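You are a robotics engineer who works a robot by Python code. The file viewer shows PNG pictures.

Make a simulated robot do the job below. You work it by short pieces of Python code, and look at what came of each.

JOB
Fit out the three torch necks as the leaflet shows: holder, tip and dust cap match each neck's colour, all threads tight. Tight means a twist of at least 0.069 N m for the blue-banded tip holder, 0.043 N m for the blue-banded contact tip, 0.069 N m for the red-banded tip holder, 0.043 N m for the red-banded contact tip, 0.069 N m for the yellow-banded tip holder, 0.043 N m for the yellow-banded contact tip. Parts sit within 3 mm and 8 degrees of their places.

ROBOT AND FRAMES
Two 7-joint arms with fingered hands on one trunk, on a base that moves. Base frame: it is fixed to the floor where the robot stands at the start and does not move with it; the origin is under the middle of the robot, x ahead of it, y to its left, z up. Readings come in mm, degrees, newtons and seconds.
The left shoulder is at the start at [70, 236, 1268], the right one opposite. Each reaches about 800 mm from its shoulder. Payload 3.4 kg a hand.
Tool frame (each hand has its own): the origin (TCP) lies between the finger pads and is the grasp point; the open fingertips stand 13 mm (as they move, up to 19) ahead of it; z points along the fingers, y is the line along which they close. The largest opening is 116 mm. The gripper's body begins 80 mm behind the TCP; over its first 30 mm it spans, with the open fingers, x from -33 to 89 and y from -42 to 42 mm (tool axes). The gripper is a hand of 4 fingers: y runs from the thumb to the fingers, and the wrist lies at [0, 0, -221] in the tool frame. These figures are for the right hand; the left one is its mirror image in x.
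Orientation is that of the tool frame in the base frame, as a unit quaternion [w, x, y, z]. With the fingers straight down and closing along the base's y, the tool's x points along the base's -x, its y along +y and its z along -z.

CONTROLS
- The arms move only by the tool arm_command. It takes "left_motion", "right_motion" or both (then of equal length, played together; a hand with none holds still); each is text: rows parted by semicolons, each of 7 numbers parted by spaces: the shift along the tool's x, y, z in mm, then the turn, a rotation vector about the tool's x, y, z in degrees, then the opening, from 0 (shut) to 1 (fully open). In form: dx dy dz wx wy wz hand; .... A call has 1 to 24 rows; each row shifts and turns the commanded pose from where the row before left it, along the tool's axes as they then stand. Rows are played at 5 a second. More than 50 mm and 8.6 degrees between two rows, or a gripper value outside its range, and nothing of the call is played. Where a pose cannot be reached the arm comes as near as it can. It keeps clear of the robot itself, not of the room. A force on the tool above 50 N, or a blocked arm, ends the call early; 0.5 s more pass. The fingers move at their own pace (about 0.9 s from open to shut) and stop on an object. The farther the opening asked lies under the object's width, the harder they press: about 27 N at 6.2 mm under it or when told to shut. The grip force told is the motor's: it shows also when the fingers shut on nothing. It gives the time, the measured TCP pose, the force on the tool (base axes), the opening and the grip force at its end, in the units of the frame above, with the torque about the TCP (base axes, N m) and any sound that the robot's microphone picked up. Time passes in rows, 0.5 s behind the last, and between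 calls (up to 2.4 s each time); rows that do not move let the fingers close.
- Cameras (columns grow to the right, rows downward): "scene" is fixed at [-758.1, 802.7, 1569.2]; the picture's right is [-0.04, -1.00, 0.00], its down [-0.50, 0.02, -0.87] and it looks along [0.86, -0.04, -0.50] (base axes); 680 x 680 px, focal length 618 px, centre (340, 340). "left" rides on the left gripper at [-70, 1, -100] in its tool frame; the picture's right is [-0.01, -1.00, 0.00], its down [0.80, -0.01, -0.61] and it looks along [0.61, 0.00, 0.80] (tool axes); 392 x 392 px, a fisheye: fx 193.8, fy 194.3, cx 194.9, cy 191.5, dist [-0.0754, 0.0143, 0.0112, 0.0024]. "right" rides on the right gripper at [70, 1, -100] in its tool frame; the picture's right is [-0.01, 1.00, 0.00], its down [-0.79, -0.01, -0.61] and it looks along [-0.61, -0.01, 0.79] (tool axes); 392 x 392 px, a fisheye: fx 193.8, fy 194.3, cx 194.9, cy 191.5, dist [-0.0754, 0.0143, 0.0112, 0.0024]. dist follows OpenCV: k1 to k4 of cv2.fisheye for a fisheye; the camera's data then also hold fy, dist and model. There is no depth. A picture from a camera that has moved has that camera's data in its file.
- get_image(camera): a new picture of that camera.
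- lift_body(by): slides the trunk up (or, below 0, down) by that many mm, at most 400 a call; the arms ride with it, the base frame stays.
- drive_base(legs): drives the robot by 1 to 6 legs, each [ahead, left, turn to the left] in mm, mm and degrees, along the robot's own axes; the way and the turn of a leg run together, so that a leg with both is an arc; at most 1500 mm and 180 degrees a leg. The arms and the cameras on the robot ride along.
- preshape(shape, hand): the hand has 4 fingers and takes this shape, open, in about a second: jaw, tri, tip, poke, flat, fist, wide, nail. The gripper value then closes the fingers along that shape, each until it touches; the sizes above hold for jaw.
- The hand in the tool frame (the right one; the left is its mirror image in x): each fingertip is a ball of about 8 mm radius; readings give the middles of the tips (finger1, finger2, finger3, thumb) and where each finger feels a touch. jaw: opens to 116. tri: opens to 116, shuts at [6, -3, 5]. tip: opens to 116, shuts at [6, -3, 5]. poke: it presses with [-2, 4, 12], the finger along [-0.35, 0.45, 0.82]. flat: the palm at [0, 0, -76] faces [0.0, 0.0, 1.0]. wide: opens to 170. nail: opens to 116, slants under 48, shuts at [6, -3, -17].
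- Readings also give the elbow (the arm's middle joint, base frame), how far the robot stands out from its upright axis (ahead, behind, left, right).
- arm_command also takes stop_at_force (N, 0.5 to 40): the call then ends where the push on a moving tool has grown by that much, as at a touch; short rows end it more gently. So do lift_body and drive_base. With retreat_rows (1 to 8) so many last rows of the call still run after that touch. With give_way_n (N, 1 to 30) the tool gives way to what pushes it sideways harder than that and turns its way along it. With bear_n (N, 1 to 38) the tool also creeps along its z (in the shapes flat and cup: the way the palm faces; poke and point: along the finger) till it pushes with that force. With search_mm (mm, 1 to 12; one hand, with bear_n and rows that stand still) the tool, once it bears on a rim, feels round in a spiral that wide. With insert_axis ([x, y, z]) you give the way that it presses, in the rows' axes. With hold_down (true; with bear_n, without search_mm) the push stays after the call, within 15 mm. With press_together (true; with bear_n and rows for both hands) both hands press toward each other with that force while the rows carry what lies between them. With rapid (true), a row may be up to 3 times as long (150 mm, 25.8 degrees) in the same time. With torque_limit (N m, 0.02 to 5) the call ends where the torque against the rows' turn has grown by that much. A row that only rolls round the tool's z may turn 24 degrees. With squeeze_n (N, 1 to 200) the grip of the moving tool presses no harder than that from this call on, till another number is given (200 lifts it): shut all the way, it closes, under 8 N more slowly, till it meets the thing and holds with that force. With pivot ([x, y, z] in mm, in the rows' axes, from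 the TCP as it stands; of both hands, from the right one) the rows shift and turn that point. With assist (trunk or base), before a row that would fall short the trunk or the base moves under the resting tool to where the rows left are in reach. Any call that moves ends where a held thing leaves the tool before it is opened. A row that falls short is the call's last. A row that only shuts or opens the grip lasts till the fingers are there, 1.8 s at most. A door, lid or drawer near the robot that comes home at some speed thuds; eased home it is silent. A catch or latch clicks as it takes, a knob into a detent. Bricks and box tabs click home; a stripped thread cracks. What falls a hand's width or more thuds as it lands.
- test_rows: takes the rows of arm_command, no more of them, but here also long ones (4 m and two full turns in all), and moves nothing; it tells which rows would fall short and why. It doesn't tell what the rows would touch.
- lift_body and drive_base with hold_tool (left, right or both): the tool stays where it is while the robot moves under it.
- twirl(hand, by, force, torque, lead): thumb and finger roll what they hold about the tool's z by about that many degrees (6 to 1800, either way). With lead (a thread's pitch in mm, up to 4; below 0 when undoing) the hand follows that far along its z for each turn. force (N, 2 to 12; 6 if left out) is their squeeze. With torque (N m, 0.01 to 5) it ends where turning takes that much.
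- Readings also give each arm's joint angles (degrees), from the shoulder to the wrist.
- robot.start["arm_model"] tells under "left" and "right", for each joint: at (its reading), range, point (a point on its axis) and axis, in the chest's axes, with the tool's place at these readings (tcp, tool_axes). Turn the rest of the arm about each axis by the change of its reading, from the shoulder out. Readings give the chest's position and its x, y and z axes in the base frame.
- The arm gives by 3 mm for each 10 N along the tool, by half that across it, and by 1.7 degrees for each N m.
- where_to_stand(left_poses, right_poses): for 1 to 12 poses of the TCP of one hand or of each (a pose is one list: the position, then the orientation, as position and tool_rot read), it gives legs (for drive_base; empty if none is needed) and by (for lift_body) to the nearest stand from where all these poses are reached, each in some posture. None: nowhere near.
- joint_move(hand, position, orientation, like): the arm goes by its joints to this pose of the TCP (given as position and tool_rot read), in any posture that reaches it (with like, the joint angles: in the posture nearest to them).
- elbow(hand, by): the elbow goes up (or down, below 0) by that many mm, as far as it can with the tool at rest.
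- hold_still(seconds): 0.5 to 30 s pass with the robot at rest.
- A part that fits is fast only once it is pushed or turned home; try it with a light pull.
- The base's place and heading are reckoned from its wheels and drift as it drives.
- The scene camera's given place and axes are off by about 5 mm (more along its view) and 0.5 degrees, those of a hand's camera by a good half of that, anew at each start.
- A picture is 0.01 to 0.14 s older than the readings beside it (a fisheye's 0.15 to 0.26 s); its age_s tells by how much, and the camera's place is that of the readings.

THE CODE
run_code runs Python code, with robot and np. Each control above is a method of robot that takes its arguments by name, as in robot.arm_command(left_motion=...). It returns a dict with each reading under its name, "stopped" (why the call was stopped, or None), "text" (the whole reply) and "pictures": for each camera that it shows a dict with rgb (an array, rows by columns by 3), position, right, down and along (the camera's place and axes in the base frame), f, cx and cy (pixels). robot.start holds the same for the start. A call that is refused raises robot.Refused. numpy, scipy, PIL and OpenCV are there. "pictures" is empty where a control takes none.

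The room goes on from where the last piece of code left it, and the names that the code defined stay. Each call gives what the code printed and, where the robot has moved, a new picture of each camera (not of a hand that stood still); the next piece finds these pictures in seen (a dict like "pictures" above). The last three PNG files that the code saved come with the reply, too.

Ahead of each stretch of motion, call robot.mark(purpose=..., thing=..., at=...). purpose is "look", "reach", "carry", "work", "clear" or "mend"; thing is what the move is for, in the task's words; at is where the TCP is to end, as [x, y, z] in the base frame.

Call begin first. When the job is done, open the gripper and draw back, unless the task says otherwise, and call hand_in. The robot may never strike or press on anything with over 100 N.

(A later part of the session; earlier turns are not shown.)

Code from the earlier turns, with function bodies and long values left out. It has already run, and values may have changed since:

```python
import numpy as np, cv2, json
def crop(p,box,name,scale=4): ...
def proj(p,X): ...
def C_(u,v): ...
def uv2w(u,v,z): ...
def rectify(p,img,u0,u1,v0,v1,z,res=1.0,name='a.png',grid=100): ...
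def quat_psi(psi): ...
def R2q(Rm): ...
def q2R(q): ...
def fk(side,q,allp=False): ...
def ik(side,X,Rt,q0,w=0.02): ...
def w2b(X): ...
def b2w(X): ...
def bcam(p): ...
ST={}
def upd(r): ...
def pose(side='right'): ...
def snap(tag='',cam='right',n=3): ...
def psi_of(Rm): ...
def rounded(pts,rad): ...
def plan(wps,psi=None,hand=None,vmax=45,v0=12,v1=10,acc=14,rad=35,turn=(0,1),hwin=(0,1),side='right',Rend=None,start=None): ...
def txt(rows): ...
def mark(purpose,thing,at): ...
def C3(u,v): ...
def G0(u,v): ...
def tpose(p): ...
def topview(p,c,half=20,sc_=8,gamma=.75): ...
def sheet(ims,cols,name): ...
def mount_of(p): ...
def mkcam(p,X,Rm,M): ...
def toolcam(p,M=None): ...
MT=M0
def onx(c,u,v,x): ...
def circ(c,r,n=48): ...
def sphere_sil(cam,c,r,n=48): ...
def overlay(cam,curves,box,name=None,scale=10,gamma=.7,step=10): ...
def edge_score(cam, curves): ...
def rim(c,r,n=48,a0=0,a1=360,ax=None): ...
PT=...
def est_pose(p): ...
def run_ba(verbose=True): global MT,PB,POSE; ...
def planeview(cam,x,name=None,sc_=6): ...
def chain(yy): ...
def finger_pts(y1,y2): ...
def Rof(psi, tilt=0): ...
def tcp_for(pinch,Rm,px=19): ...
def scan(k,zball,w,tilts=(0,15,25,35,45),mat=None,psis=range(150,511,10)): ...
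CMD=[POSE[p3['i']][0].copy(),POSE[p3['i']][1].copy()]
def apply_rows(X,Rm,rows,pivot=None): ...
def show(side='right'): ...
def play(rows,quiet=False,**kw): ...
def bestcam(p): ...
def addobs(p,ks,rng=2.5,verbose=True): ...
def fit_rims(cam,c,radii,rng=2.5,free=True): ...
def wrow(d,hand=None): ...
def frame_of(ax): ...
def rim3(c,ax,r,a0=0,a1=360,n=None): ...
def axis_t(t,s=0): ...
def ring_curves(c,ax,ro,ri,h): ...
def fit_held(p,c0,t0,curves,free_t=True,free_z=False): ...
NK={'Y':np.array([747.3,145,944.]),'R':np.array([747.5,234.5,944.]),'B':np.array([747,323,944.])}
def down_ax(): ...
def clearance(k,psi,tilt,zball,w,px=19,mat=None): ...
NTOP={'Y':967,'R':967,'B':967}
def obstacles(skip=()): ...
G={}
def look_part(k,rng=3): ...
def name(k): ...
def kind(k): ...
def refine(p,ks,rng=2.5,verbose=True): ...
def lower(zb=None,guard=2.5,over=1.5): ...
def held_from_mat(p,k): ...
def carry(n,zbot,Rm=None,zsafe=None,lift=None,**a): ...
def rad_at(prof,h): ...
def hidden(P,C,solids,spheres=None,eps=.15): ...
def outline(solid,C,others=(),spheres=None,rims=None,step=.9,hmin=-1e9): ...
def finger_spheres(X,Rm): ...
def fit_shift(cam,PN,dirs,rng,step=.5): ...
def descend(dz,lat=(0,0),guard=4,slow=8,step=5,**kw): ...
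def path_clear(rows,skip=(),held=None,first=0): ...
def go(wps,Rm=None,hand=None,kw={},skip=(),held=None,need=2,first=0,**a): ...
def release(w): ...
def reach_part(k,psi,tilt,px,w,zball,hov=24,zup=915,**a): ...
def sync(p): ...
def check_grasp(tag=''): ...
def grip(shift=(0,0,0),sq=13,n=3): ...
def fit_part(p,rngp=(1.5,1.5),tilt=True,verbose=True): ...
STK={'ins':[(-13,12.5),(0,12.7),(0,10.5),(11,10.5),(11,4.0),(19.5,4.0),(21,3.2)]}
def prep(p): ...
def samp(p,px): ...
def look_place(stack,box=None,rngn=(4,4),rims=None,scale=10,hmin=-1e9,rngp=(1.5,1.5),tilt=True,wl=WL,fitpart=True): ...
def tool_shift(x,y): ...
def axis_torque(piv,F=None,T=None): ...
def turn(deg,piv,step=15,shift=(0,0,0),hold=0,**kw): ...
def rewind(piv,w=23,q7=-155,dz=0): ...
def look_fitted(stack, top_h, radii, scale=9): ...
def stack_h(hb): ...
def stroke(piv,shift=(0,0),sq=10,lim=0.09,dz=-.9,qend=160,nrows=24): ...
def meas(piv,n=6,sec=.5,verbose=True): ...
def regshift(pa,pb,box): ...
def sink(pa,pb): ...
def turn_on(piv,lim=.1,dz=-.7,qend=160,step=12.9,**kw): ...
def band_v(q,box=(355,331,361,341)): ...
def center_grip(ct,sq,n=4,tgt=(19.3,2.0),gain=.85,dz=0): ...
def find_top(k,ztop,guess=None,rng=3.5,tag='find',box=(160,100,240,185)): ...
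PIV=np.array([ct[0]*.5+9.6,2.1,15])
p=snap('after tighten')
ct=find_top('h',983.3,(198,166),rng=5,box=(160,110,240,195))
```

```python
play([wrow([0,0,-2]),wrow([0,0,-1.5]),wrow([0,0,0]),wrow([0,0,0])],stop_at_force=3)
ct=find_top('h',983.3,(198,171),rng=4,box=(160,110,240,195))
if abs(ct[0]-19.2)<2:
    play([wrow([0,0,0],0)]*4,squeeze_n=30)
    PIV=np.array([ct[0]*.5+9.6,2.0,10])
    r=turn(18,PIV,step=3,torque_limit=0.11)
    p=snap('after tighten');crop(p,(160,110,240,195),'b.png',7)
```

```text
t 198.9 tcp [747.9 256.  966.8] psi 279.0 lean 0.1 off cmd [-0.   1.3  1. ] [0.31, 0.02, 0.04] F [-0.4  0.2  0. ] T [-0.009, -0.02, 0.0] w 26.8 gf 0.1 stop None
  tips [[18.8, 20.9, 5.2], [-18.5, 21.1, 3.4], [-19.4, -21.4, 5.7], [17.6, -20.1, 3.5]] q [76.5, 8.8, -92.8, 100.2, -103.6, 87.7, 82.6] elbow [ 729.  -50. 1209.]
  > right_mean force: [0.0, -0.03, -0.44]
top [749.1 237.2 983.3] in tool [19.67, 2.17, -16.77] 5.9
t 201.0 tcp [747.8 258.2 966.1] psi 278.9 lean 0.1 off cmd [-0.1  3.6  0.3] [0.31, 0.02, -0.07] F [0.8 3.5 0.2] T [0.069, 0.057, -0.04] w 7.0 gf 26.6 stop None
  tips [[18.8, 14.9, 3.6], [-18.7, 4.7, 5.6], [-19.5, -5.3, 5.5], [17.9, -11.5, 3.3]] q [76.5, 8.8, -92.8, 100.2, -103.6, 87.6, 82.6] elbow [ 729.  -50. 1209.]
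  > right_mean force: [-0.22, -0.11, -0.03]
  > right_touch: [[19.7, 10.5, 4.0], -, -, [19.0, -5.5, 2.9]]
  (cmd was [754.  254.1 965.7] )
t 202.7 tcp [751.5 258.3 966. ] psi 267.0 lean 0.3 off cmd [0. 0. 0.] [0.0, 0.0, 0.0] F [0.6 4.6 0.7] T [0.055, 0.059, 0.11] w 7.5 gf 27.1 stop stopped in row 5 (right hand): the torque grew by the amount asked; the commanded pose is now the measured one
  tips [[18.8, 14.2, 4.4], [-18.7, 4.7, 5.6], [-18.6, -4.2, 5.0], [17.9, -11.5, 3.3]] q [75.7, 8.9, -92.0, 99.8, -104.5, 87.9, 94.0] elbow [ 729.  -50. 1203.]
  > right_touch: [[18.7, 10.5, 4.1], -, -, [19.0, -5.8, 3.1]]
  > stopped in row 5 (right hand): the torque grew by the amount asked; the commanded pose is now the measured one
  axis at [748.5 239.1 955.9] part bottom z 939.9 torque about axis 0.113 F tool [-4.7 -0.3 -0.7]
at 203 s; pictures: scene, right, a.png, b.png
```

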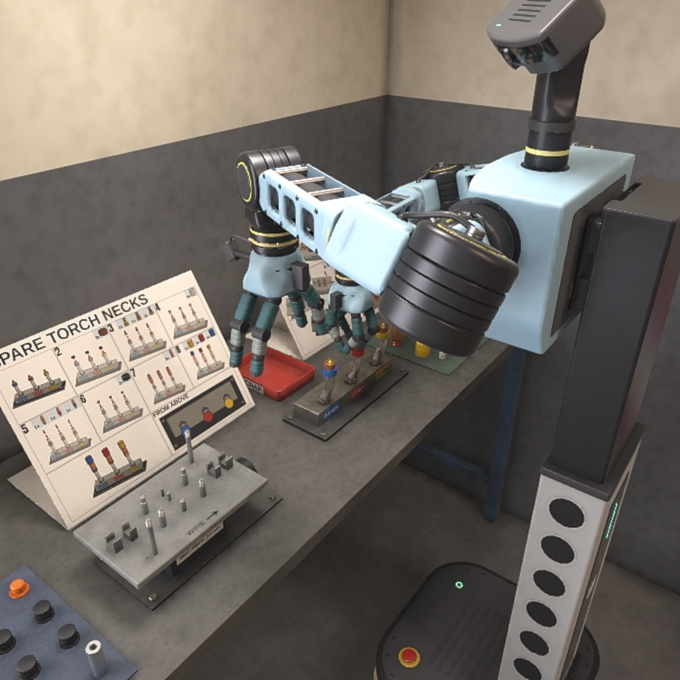

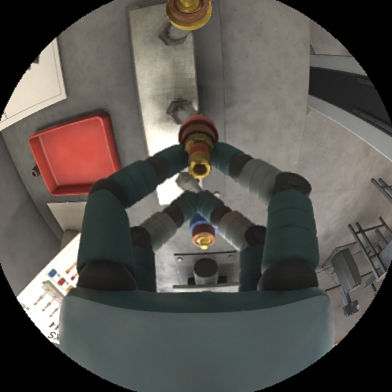

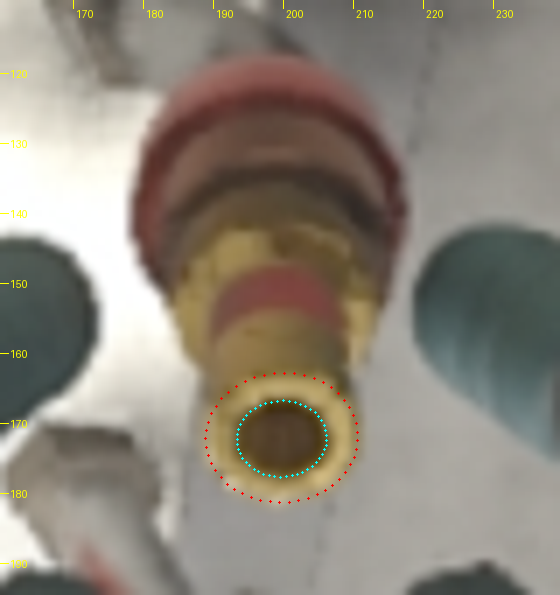

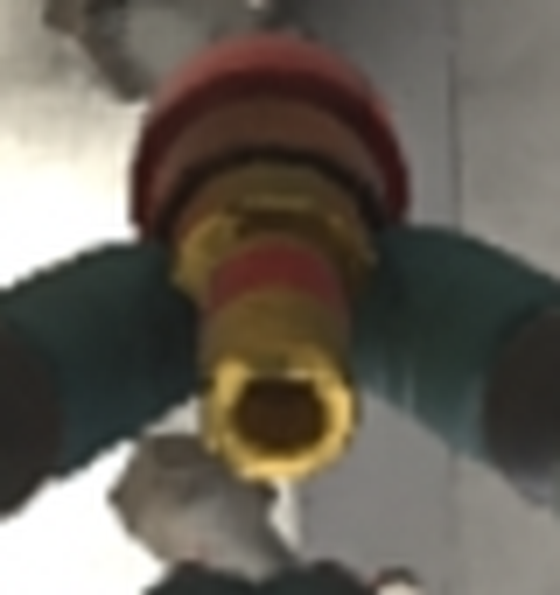

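```python
NTOP['R']=984;NK['R'][:2]=[748.2,236.5];NK['Y'][:2]=[746.8,146.5];NK['B'][:2]=[750.5,325.5]
def go(wps,Rm=None,hand=None,kw={},skip=(),held=None,need=2,first=0,**a):
    rows=plan(wps,Rend=Rm,hand=hand,start=tuple(CMD),**a)
    if len(rows)>5 and not kw.get('stop_at_force'):
        tr=robot.test_rows(right_motion=txt(rows))['text']
        if not tr.startswith('every row is in reach'): print(tr);raise RuntimeError('reach')
        c=path_clear(rows,skip,held,first);print('rows',len(rows),'clear %.1f'%c[0],c[1:])
        if c[0]<need: raise RuntimeError('clearance')
    rows+=[np.r_[0,0,0,0,0,0,rows[-1][6]]]*min(2,24-len(rows))
    return play(rows,**kw)
def lag(p,k=.4):
    e=(POSE[p['i']][0] if p['i'] in POSE else est_pose(p)[0])-CMD[0];print('lag',e);CMD[0]=CMD[0]+e*(1-k);return e*k
def lower(zb=None,guard=2.5,over=0,y=2.2):
    p=G['p'];X,Rm=POSE.get(p['i'],None) or est_pose(p);k=G['k'];c=np.array(PT[k]) if p['i'] in POSE else G['c']
    pin=X+Rm@[G['px'],y if G['px']>0 else 0,5];zb=G['zball'] if zb is None else zb
    d=np.array([c[0],c[1],zb-over])-pin+lag(p);print('move',d)
    n=max(3,int(np.ceil(-d[2]/5)));w=np.ones(n);w[-2:]=[.7,.5];w/=w.sum();lat=np.zeros(n);lat[:2]=[.6,.4]
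    play([wrow([d[0]*a,d[1]*a,d[2]*b]) for a,b in zip(lat,w)]+[wrow([0,0,0])]*2,stop_at_force=guard)
release(26)
p=reach_part('hY',405,0,19,21,844.5,hov=24,zup=920,first=3,turn=(.1,.92))
```

```text
rows 22 clear 20.3 ('R', 3)
t 209.4 tcp [ 805.7 -246.1  874.3] psi 45.0 lean 0.2 off cmd [-2.  -2.3  0.8] [-0.1, 0.23, 0.01] F [-1.1  0.  -0.8] T [-0.009, -0.02, 0.01] w 20.4 gf 0.0 stop None
  tips [[18.9, 18.8, 4.6], [-18.4, 19.3, 3.9], [-19.2, -18.4, 4.7], [19.5, -18.7, 4.4]] q [67.9, 77.3, -96.0, 92.4, -96.7, 63.0, -118.3] elbow [ 537. -293. 1236.]
  > right_mean force: [0.01, 0.21, -0.35]
hY seen [ 820.2 -230.1  851.1] vs map [-1.   0.3] radii [5.3 3.1] score 5.4 pinch [ 818.6 -232.3  869.4]
at 209 s; pictures: scene, right, a.png
```

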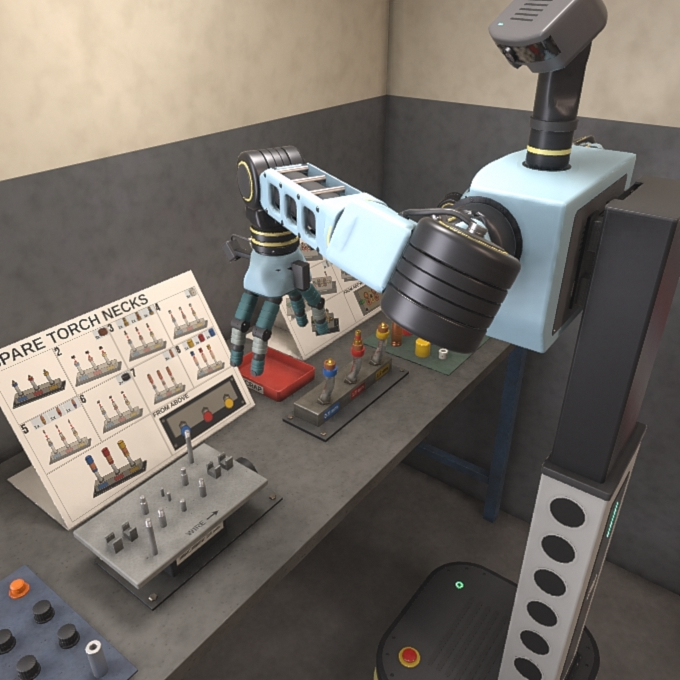

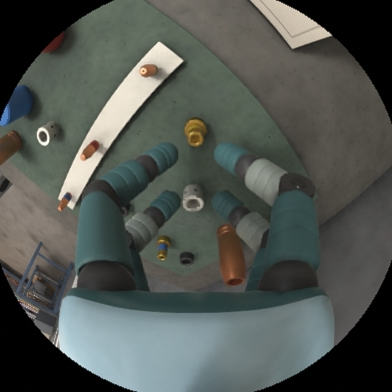

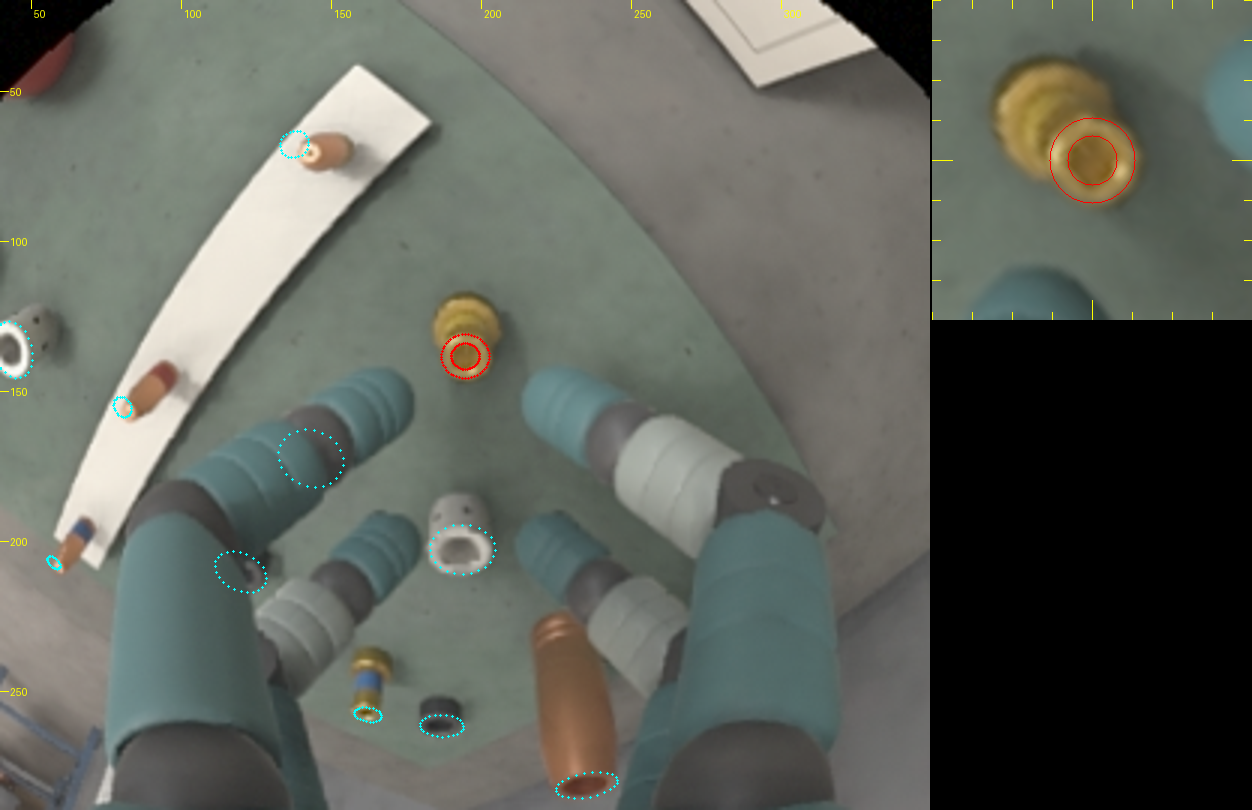

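```python
pTips=p
refine(p,['hY','dif1','noz1']);lower(844.5)
p=check_grasp()
```

```text
hY [ 820.2 -230.1  851.1] [-1.   0.3  0. ] [5.34, 3.13] 5.4
dif1 [ 771.6 -274.9  840.9] [-1.2  0.4  0. ] [9.54, 5.84] 6.0
noz1 [ 758.8 -344.8  891.7] [-0.5  0.6  0. ] [9.69, 7.69] 4.3
resid {'hY': [0.03, -0.04], 'dif1': [0.14, -0.06], 'noz1': [-0.09, 0.1]} pose shift [ 0.7 -0.2  0. ] mount [ 69.8   0.3 -97.9]
lag [-1.9 -2.1  1. ]
move [ -0.6   2.9 -24.5]
t 211.1 tcp [ 804.7 -242.8  849.8] psi 45.0 lean 0.2 off cmd [-1.3 -0.6  0.2] [-0.1, 0.23, 0.01] F [0.3 0.6 1. ] T [0.033, -0.025, -0.01] w 20.4 gf 0.0 stop None
  tips [[18.9, 18.8, 4.6], [-18.4, 19.3, 3.9], [-19.2, -18.4, 4.7], [19.5, -18.7, 4.4]] q [65.4, 74.9, -96.9, 90.2, -97.5, 59.6, -117.6] elbow [ 547. -292. 1228.]
  > right_mean force: [0.29, 0.13, 0.21]
part top [ 820.8 -230.8  851.2] [5.3 3.4] 5.3 pinch [ 817.4 -228.6  845.2] d [ 3.4 -2.2  6. ] in tool [19.8  4.  -1. ]
at 211 s; pictures: scene, right, a.png
```

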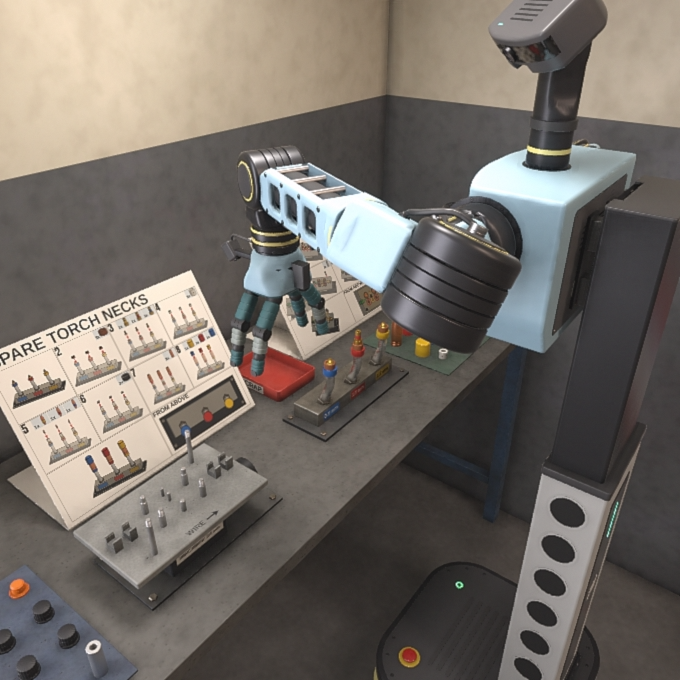

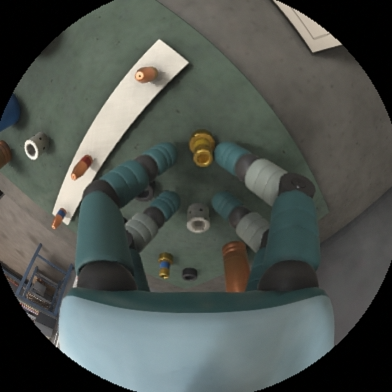

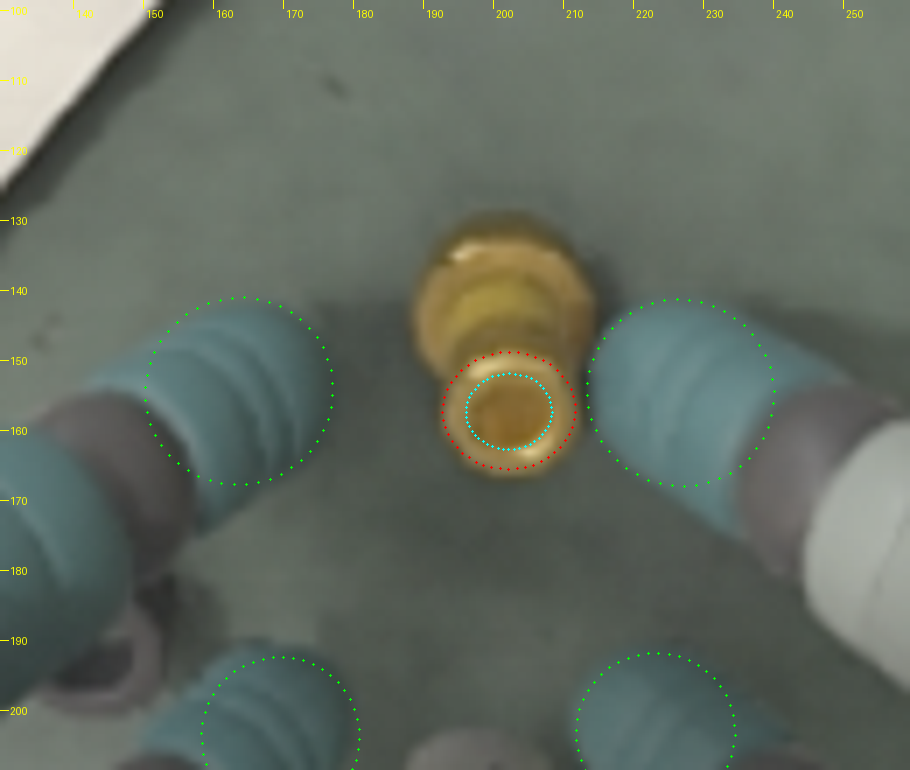

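```python
def grip(shift=(0,0,0),sq=13,n=3):
    rows=([wrow(shift),wrow([0,0,0])] if np.linalg.norm(shift)>.05 else [])+[wrow([0,0,0],0)]*n
    play(rows,squeeze_n=sq)
    p=snap('grip '+G['k']);X,Rm=est_pose(p);pc=proj(mkcam(p,X,Rm,MT),X+Rm@[G['px'],0,5]).astype(int)
    crop(p,(pc[0]-50,pc[1]-55,pc[0]+50,pc[1]+40),'a.png',7);return p
p=grip(tool_shift(.4,1.4)+[0,0,-.5],sq=14)
G['above']=6.6;held_from_mat(p,'hY');fit_part(p)
```

```text
t 213.3 tcp [ 806.4 -243.2  850.1] psi 45.0 lean 0.2 off cmd [-0.8 -0.3  1. ] [-0.1, 0.23, 0.01] F [ 0.9 -0.6  0.1] T [0.0, 0.0, 0.02] w 3.6 gf 14.2 stop None
  tips [[19.0, 11.3, 3.6], [-19.7, 6.8, 3.8], [-19.5, -3.7, 4.4], [19.7, -9.1, 4.4]] q [65.3, 74.6, -96.9, 89.6, -97.3, 59.6, -117.9] elbow [ 551. -292. 1230.]
  > right_mean force: [0.18, 0.02, 0.08]
  > right_touch: [[18.4, 6.1, 4.5], -, -, [18.6, -4.2, 3.7]]
held top [18.5  0.8 -1.6] bottom [18.7  0.8 25.7] [3.4] 4.4
in hand: top [18.29, 1.11, -1.6] bot [18.42, 2.44, 25.67] tilt in tool [0.3 2.8] tilt in world [ 1.9 -2. ] 4.5
at 213 s; pictures: scene, right, a.png
```

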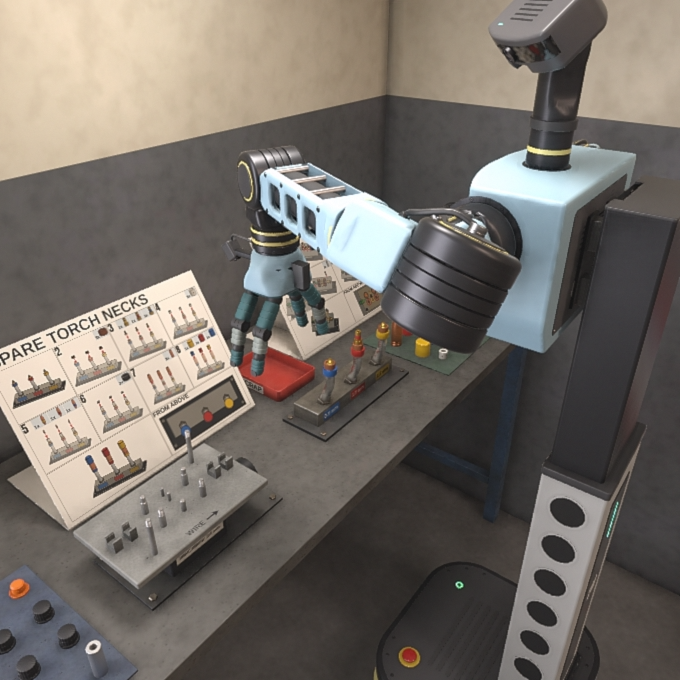

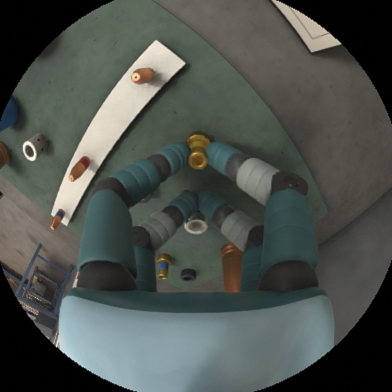

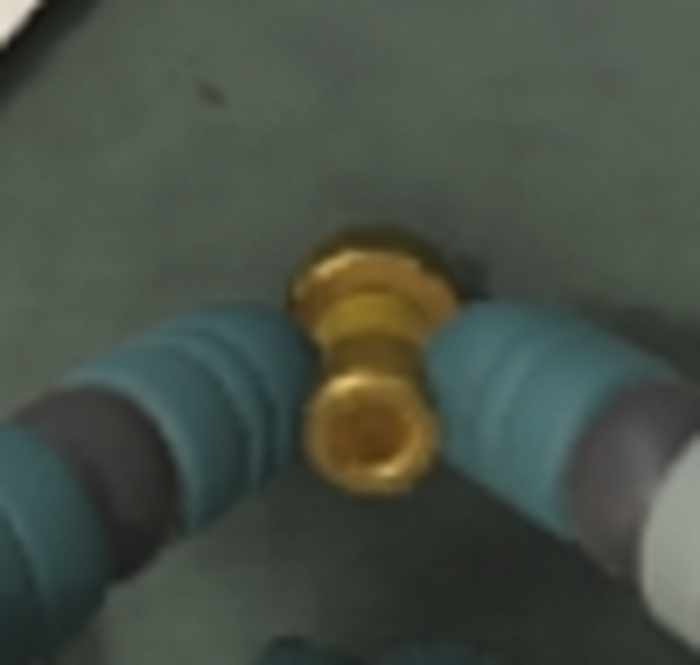

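```python
carry('Y',973,Rm=Rof(515),lift=925,turn=(.05,.95),zsafe=990)
p=look_place(STK['ins'])
```

```text
rows 18 clear 3.4 ('Y', 17)
t 218.4 tcp [761.3 136.  997.9] psi 154.9 lean -0.0 off cmd [-1.1 -0.5 -0.8] [-0.0, 0.0, -0.09] F [-0.5 -0.3 -0.7] T [-0.013, 0.015, 0.0] w 4.1 gf 13.8 stop None
  tips [[19.0, 11.3, 3.6], [-19.7, 6.8, 3.8], [-19.5, -3.7, 4.4], [19.7, -9.1, 4.4]] q [81.2, 33.8, -91.7, 117.9, -99.5, 87.5, -160.9] elbow [ 701. -166. 1237.]
  > right_mean force: [0.15, -0.12, -0.56]
  > right_touch: [[17.5, 6.3, 4.0], -, -, [19.1, -3.6, 3.3]]
in hand: top [17.86, 2.03, -1.6] bot [19.04, 1.15, 25.66] tilt in tool [ 2.5 -1.9] tilt in world [-3.  -0.6] 5.3
part bottom [745.2 144.9 972.8] | neck [745.8 145.6 945. ] vs map [-1.  -0.9] 5.3 | err [0.55, 0.7, -27.8] tool xy -0.2 0.86
at 218 s; pictures: scene, right, a.png
```

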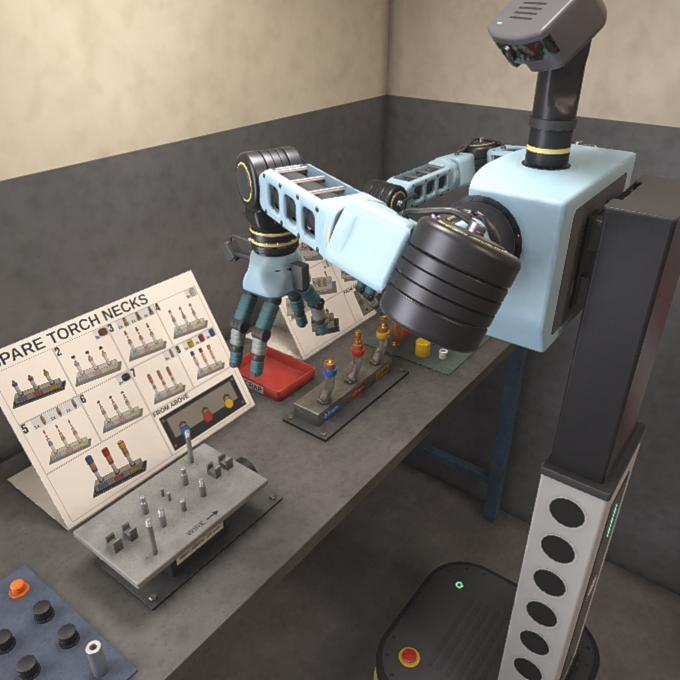

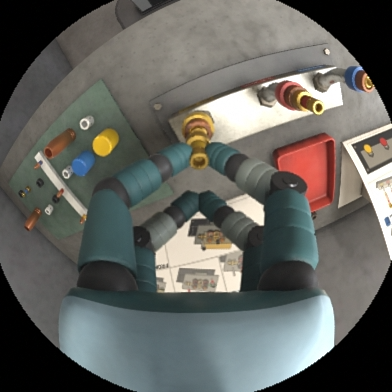

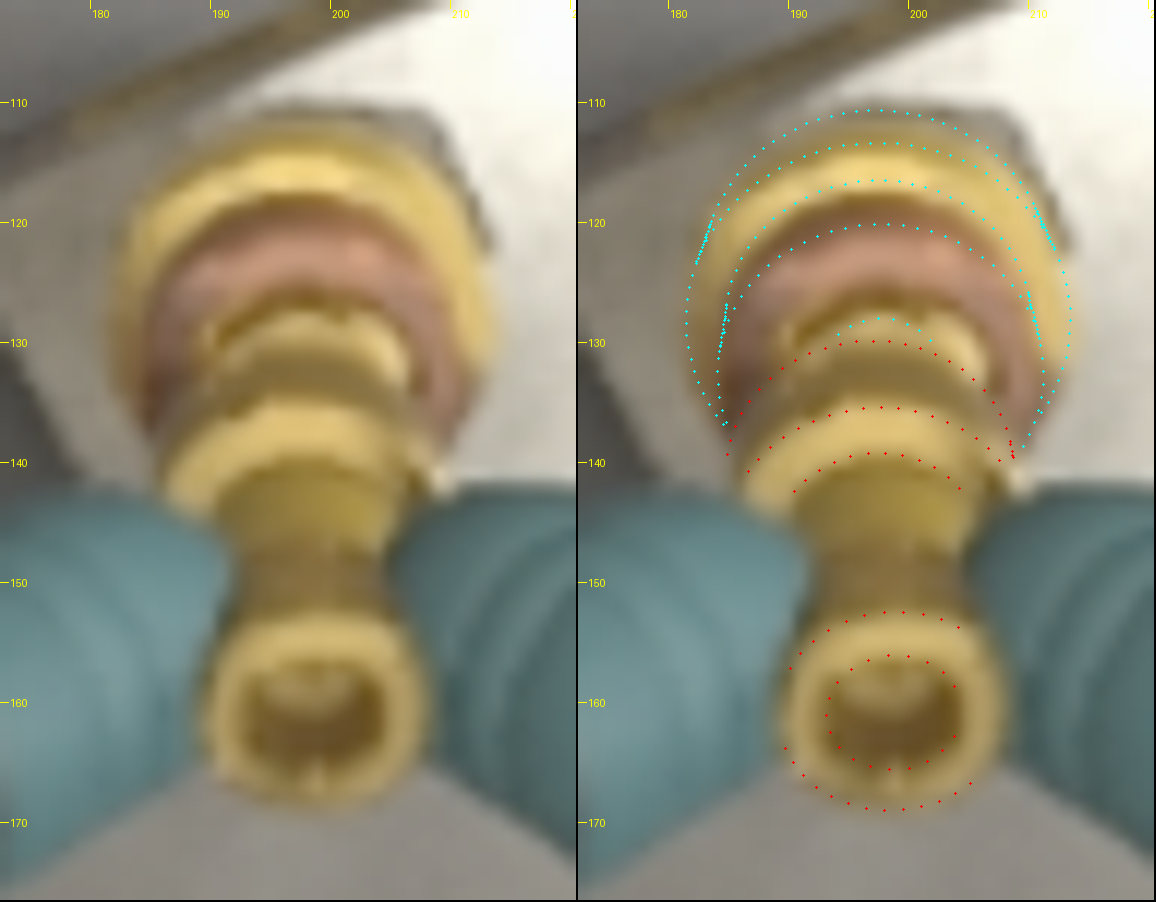

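```python
def set_on(depth,bias=(.7,0),guard=3,step=1.6,k=.4):
    e=G['err']*[1,1,0]-tool_shift(*bias)+lag(G['p'],k)*[1,1,0];print('lateral',e)
    n=int(np.ceil((depth-2)/step))
    r=play([wrow(e*.7+[0,0,-1]),wrow(e*.3+[0,0,-1])]+[wrow([0,0,-(depth-2)/n])]*n,stop_at_force=guard);return r
r=set_on(15)
p=look_place(STK['ins'])
```

```text
lag [-0.5 -0.7 -0.2]
lateral [ 1.   0.1 -0. ]
  (cmd was [763.1 136.2 983.5] )
t 221.3 tcp [762.6 135.4 986.1] psi 154.9 lean -0.1 off cmd [0. 0. 0.] [0.07, 0.09, -0.09] F [ 1.5  0.4 -0.2] T [0.021, -0.073, -0.03] w 4.3 gf 14.3 stop stopped in row 11 (right hand): the force on the tool changed by as much as was asked; the commanded pose now lies on the row's line, as far along as the tool got
  tips [[19.0, 11.3, 3.6], [-19.7, 6.8, 3.8], [-19.5, -3.7, 4.4], [17.6, -8.6, 3.0]] q [80.1, 33.6, -92.8, 117.2, -101.1, 86.4, -161.1] elbow [ 701. -161. 1230.]
  > right_touch: [[18.8, 7.3, 4.1], -, -, [19.1, -3.8, 2.9]]
  > stopped in row 11 (right hand): the force on the tool changed by as much as was asked; the commanded pose now lies on the row's line, as far along as the tool got
in hand: top [17.82, 1.99, -1.6] bot [18.2, 1.41, 25.69] tilt in tool [ 0.8 -1.2] tilt in world [-1.3 -0.7] 5.1
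part bottom [747.5 145.2 960.6] | neck [746.4 146.2 945. ] vs map [-0.4 -0.3] 5.5 | err [-1.06, 1.02, -15.63] tool xy 1.39 0.48
at 221 s; pictures: scene, right, a.png
```

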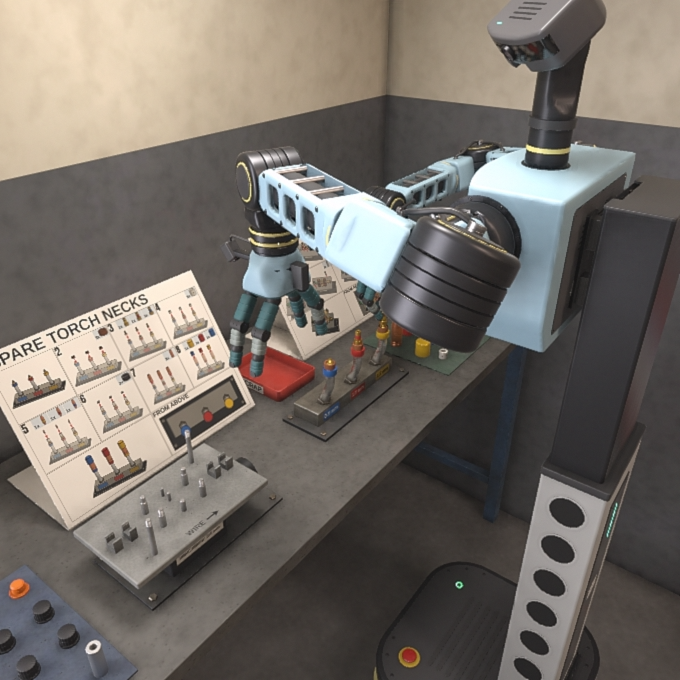

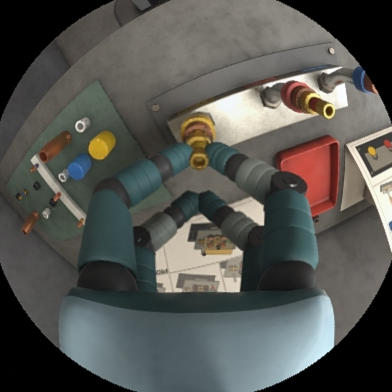

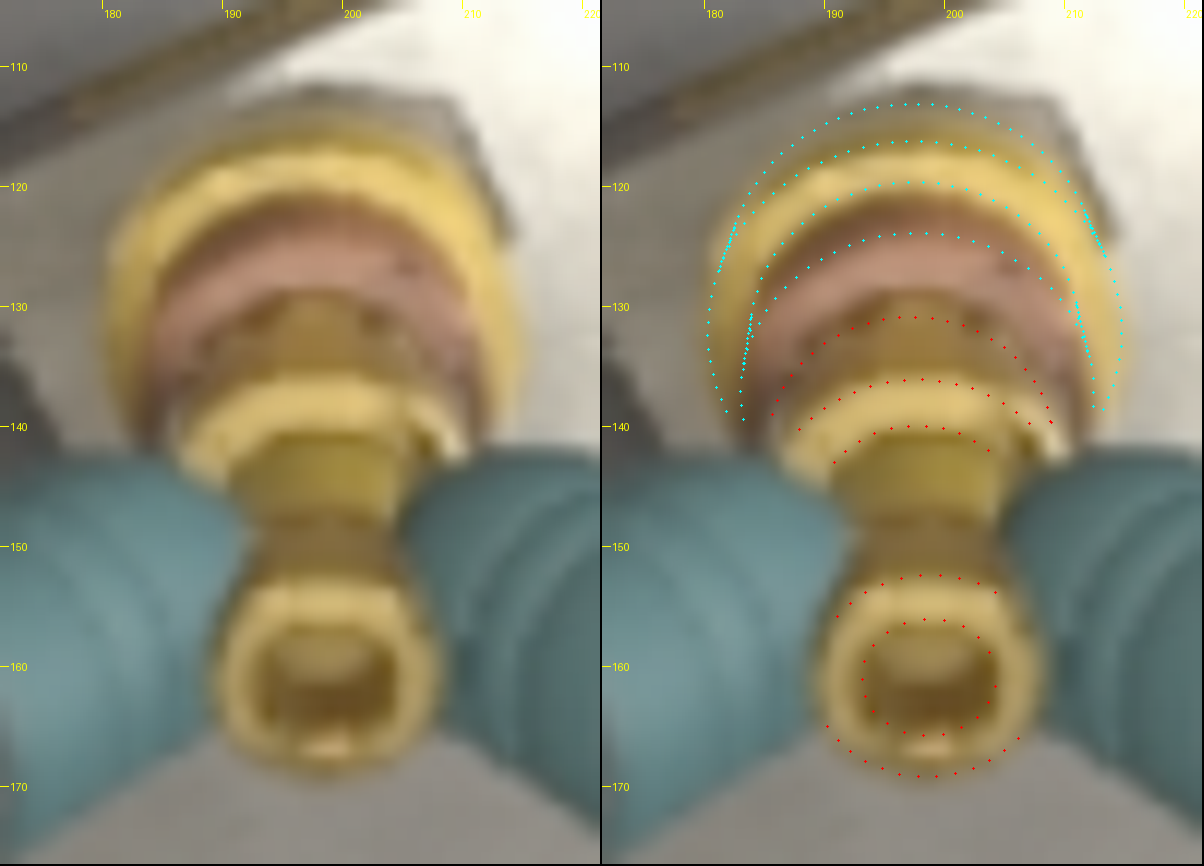

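```python
mark('work',name('hY'),CMD[0]);PIV=np.array([18.3,1.9,15])
turn(160,PIV,step=8.5,bear_n=3,squeeze_n=10)
turn(160,PIV,step=8.5,bear_n=3)
p=look_place(STK['ins'])
```

```text
(cmd was [728.8 148.4 986.1] )
t 225.9 tcp [728.8 149.6 985.7] psi 354.9 lean -0.1 off cmd [0. 0. 0.] [-0.15, -0.05, -0.07] F [-1.1 -1.5  2.9] T [-0.018, -0.041, 0.0] w 4.2 gf 9.9 stop None
  tips [[19.0, 11.3, 3.6], [-19.7, 6.8, 3.8], [-19.5, -3.7, 4.4], [19.0, -8.3, 4.2]] q [67.7, 31.5, -82.9, 122.4, -108.8, 96.0, 3.6] elbow [ 693. -155. 1184.]
  > right_touch: [[18.3, 7.2, 3.6], -, -, [18.9, -4.2, 3.7]]
  axis at [746.8 146.1 970.7] part bottom z 960.0 torque about axis 0.030 F tool [-1.   1.6 -2.9]
  (cmd was [765.  149.  985.7] )
t 230.3 tcp [765.7 148.8 984.4] psi 195.2 lean -0.4 off cmd [0. 0. 0.] [0.03, 0.47, 0.16] F [-0.   1.9  1.7] T [-0.013, 0.015, 0.02] w 3.6 gf 9.8 stop None
  tips [[19.0, 11.3, 3.6], [-19.7, 6.8, 3.8], [-19.5, -3.7, 4.4], [19.0, -8.3, 4.2]] q [51.8, 25.8, -65.2, 114.7, -119.4, 108.1, 151.1] elbow [ 670. -129. 1126.]
  > right_touch: [[17.9, 7.3, 3.7], -, -, [19.2, -3.8, 4.1]]
  axis at [747.4 145.9 969.5] part bottom z 958.9 torque about axis 0.055 F tool [-0.5  1.9 -1.7]
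in hand: top [17.68, 1.96, -1.6] bot [18.42, 1.5, 25.69] tilt in tool [ 1.6 -1. ] tilt in world [-1.7 -1.3] 4.7
part bottom [747.9 145.5 958.8] | neck [746.5 145.2 945. ] vs map [-0.3 -1.3] 4.8 | err [-1.34, -0.36, -13.84] tool xy 1.39 0.0
at 230 s; pictures: scene, right, a.png
```

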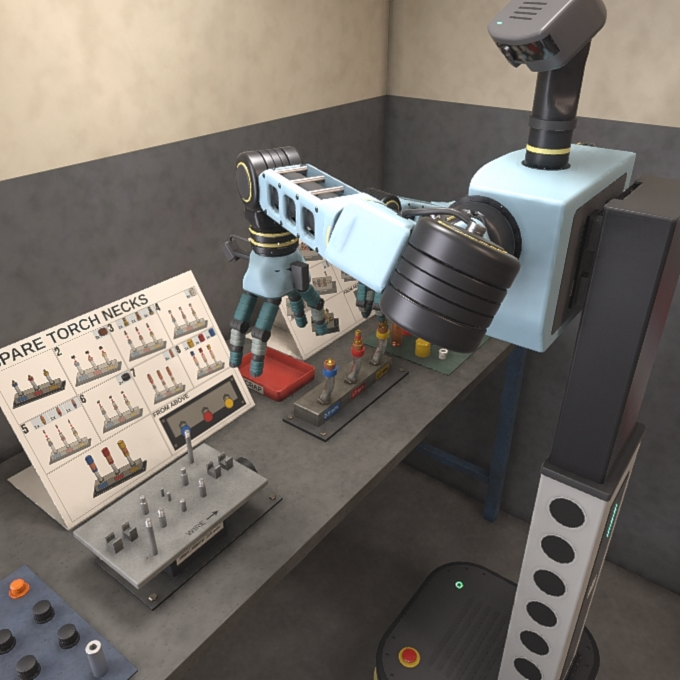

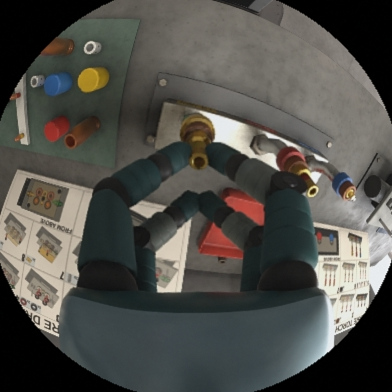

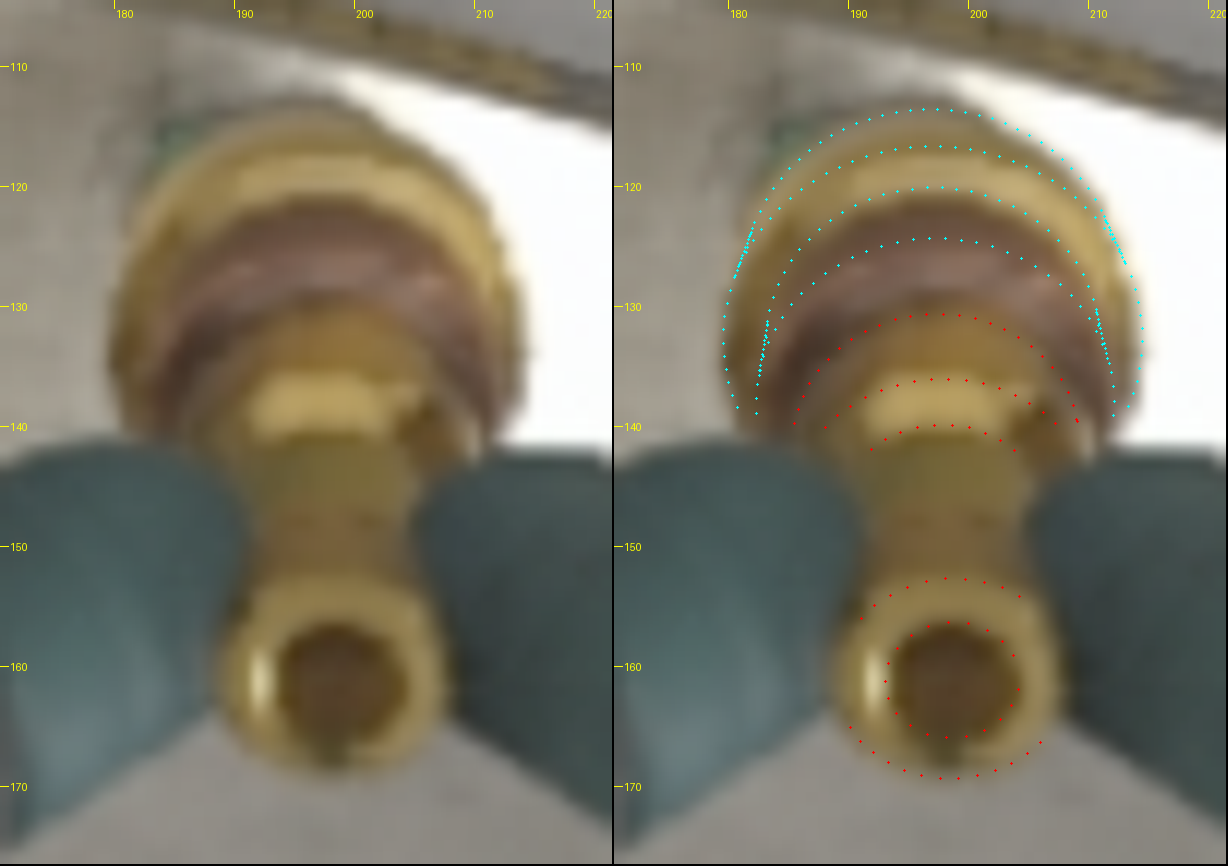

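```python
def rewind(piv,w=23,q7=-158,dz=0,shift=(0,0)):
    deg=q7-ST['right_joint angles'][6]
    play([wrow([0,0,0],w/116)],quiet=True)
    n=int(np.ceil(abs(deg)/19))+1;wt=np.ones(n);wt[[0,-1]]=.5;wt/=wt.sum()
    rows=[np.r_[0,0,-dz*a,0,0,deg*a,w/116] for a in wt];rows[-1][:2]=shift
    play(rows+[wrow([0,0,0],w/116)]*2,pivot=[float(x) for x in piv],rapid=True,quiet=True);print('rewound: tcp',pose()[0],'off cmd',pose()[0]-CMD[0],'q7',ST['right_joint angles'][6],'F',w2b(ST['right_force']),ST['stopped'])
rewind([18.0,1.9,15],w=27,dz=-14.5,shift=(-1.0,0))
ct=find_top('h',986.8,(198,170),rng=4,box=(160,110,240,195))
```

```text
rewound: tcp [762.1 135.  968.1] off cmd [ 0.1  1.8 -1.8] q7 -150.0 F [-0.1  0.  -0.5] None
top [748.3 147.1 986.8] in tool [17.92, 2.5, -18.63] 5.3
at 236 s; pictures: scene, right, a.png
```

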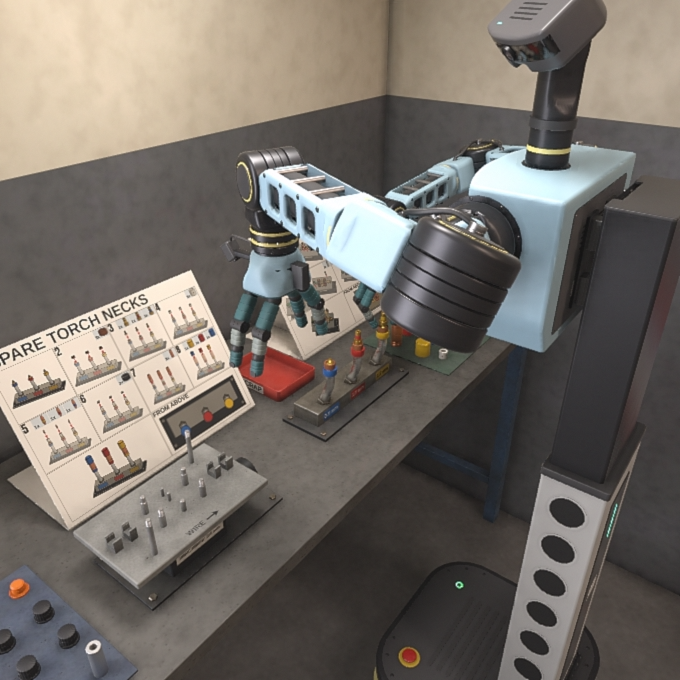

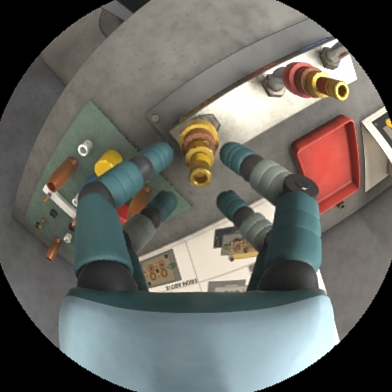

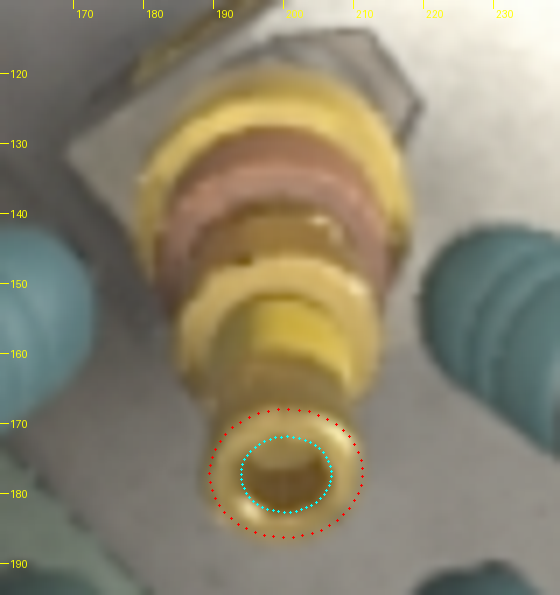

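```python
def stroke2(ct,sq=20,lim=.09,dz=-1.1,qend=160,tgt=(19.1,2.1),guard=10):
    s=np.array([ct[0]-tgt[0],ct[1]-tgt[1]]);s=s*.7 if np.abs(s).max()>.7 else s*0
    play(([wrow(tool_shift(*s)),wrow([0,0,0])] if s.any() else [])+[wrow([0,0,0],0)]*3,squeeze_n=sq,quiet=True)
    t=ST.get('right_touch');print('gripped: gf',ST['right_gripper_force'],'touch',t,'F tool',pose()[1].T@w2b(ST['right_force']))
    if not t or t[0] is None or t[3] is None: raise RuntimeError('no hold')
    piv=np.array([(ct[0]-s[0])*.6+.4*tgt[0],(t[0][1]+t[3][1])/2*.5+.5*(ct[1]-s[1]),10]);G['piv']=piv
    deg=qend-ST['right_joint angles'][6];n=min(24,int(np.ceil(deg/8.5)))
    r=play([np.r_[0,0,-dz/n,0,0,deg/n,0]]*n,pivot=[float(x) for x in piv],torque_limit=lim,stop_at_force=guard,**({'rapid':True} if deg/n>8.55 else {}));X,Rm=pose()
    print('  piv',piv,'axis at',X+Rm@piv,'torque about axis %.3f'%axis_torque(piv),'F tool',Rm.T@w2b(ST['right_force']));return r
def run_down(ct,ztop,kd,nmax,w,pitch=1.08,guess=(198,174),**a):
    for i in range(nmax):
        r=stroke2(ct,dz=-pitch,**a);G['nstroke']=G.get('nstroke',1)+1;print('== stroke',G['nstroke'],r['stopped'])
        if r['stopped']: return r,ztop
        ztop-=pitch;rewind(G['piv'],w=w)
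        ct=find_top(kd,ztop,guess,rng=4,box=(160,110,240,195))
        if abs(ct[0]-19.1)>3 or abs(ct[1]-2)>3: print('off centre');return r,ztop
    return r,ztop
r,zt=run_down(ct,986.8,'h',2,27)
```

```text
gripped: gf 20.2 touch [[19.3, 10.1, 4.6], None, None, [18.7, -7.2, 4.9]] F tool [-0.6  0.5 -0.1]
t 243.3 tcp [765.9 150.5 967.2] psi 194.2 lean -0.2 off cmd [-1.5  2.2 -1.6] [0.07, 0.22, -0.02] F [-3.   0.8  0. ] T [-0.012, -0.049, -0.01] w 7.0 gf 20.2 stop None
  tips [[19.2, 14.3, 3.9], [-19.3, 6.5, 4.3], [-19.3, -3.8, 3.6], [19.2, -12.9, 4.1]] q [55.3, 27.7, -71.1, 113.5, -117.7, 102.5, 153.2] elbow [ 673. -136. 1134.]
  > right_touch: [[19.2, 10.2, 3.2], -, -, [18.7, -6.3, 3.9]]
  piv [18.9  1.8 10. ] axis at [747.1 147.7 957.3] torque about axis 0.013 F tool [2.7 1.5 0. ]
== stroke 2 None
rewound: tcp [763.7 133.3 968. ] off cmd [ 0.6  0.1 -0.8] q7 -151.4 F [-0.1 -0.8  0.1] None
top [747.8 145.5 985.7] in tool [19.66, 0.91, -17.03] 5.5
gripped: gf 19.7 touch [[20.7, 9.9, 4.1], None, None, [19.8, -6.4, 3.7]] F tool [-2.1 -1.2  0.2]
t 256.3 tcp [768.6 149.8 966.4] psi 193.9 lean 0.3 off cmd [ 2.1  1.7 -1.3] [0.04, -0.25, -0.28] F [ 7.5  3.6 -0.9] T [0.011, -0.108, -0.02] w 7.3 gf 20.2 stop None
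  tips [[18.0, 14.1, 3.7], [-19.1, 6.0, 3.8], [-18.7, -2.7, 4.2], [18.1, -10.9, 2.7]] q [55.8, 28.1, -71.7, 114.2, -117.9, 101.9, 153.8] elbow [ 678. -142. 1137.]
  > right_touch: [[19.7, 9.7, 3.5], -, -, [19.5, -6.5, 2.6]]
  piv [19.2  1.7 10. ] axis at [749.6 146.9 956.3] torque about axis 0.027 F tool [-8.2  1.7  0.9]
== stroke 3 None
rewound: tcp [762.7 132.7 967.2] off cmd [ 0.2 -0.3 -0.5] q7 -151.9 F [ 0.1 -0.   0.6] None
top [748.2 145.1 984.6] in tool [18.54, 2.63, -16.5] 5.6
at 262 s; pictures: scene, a.png
```

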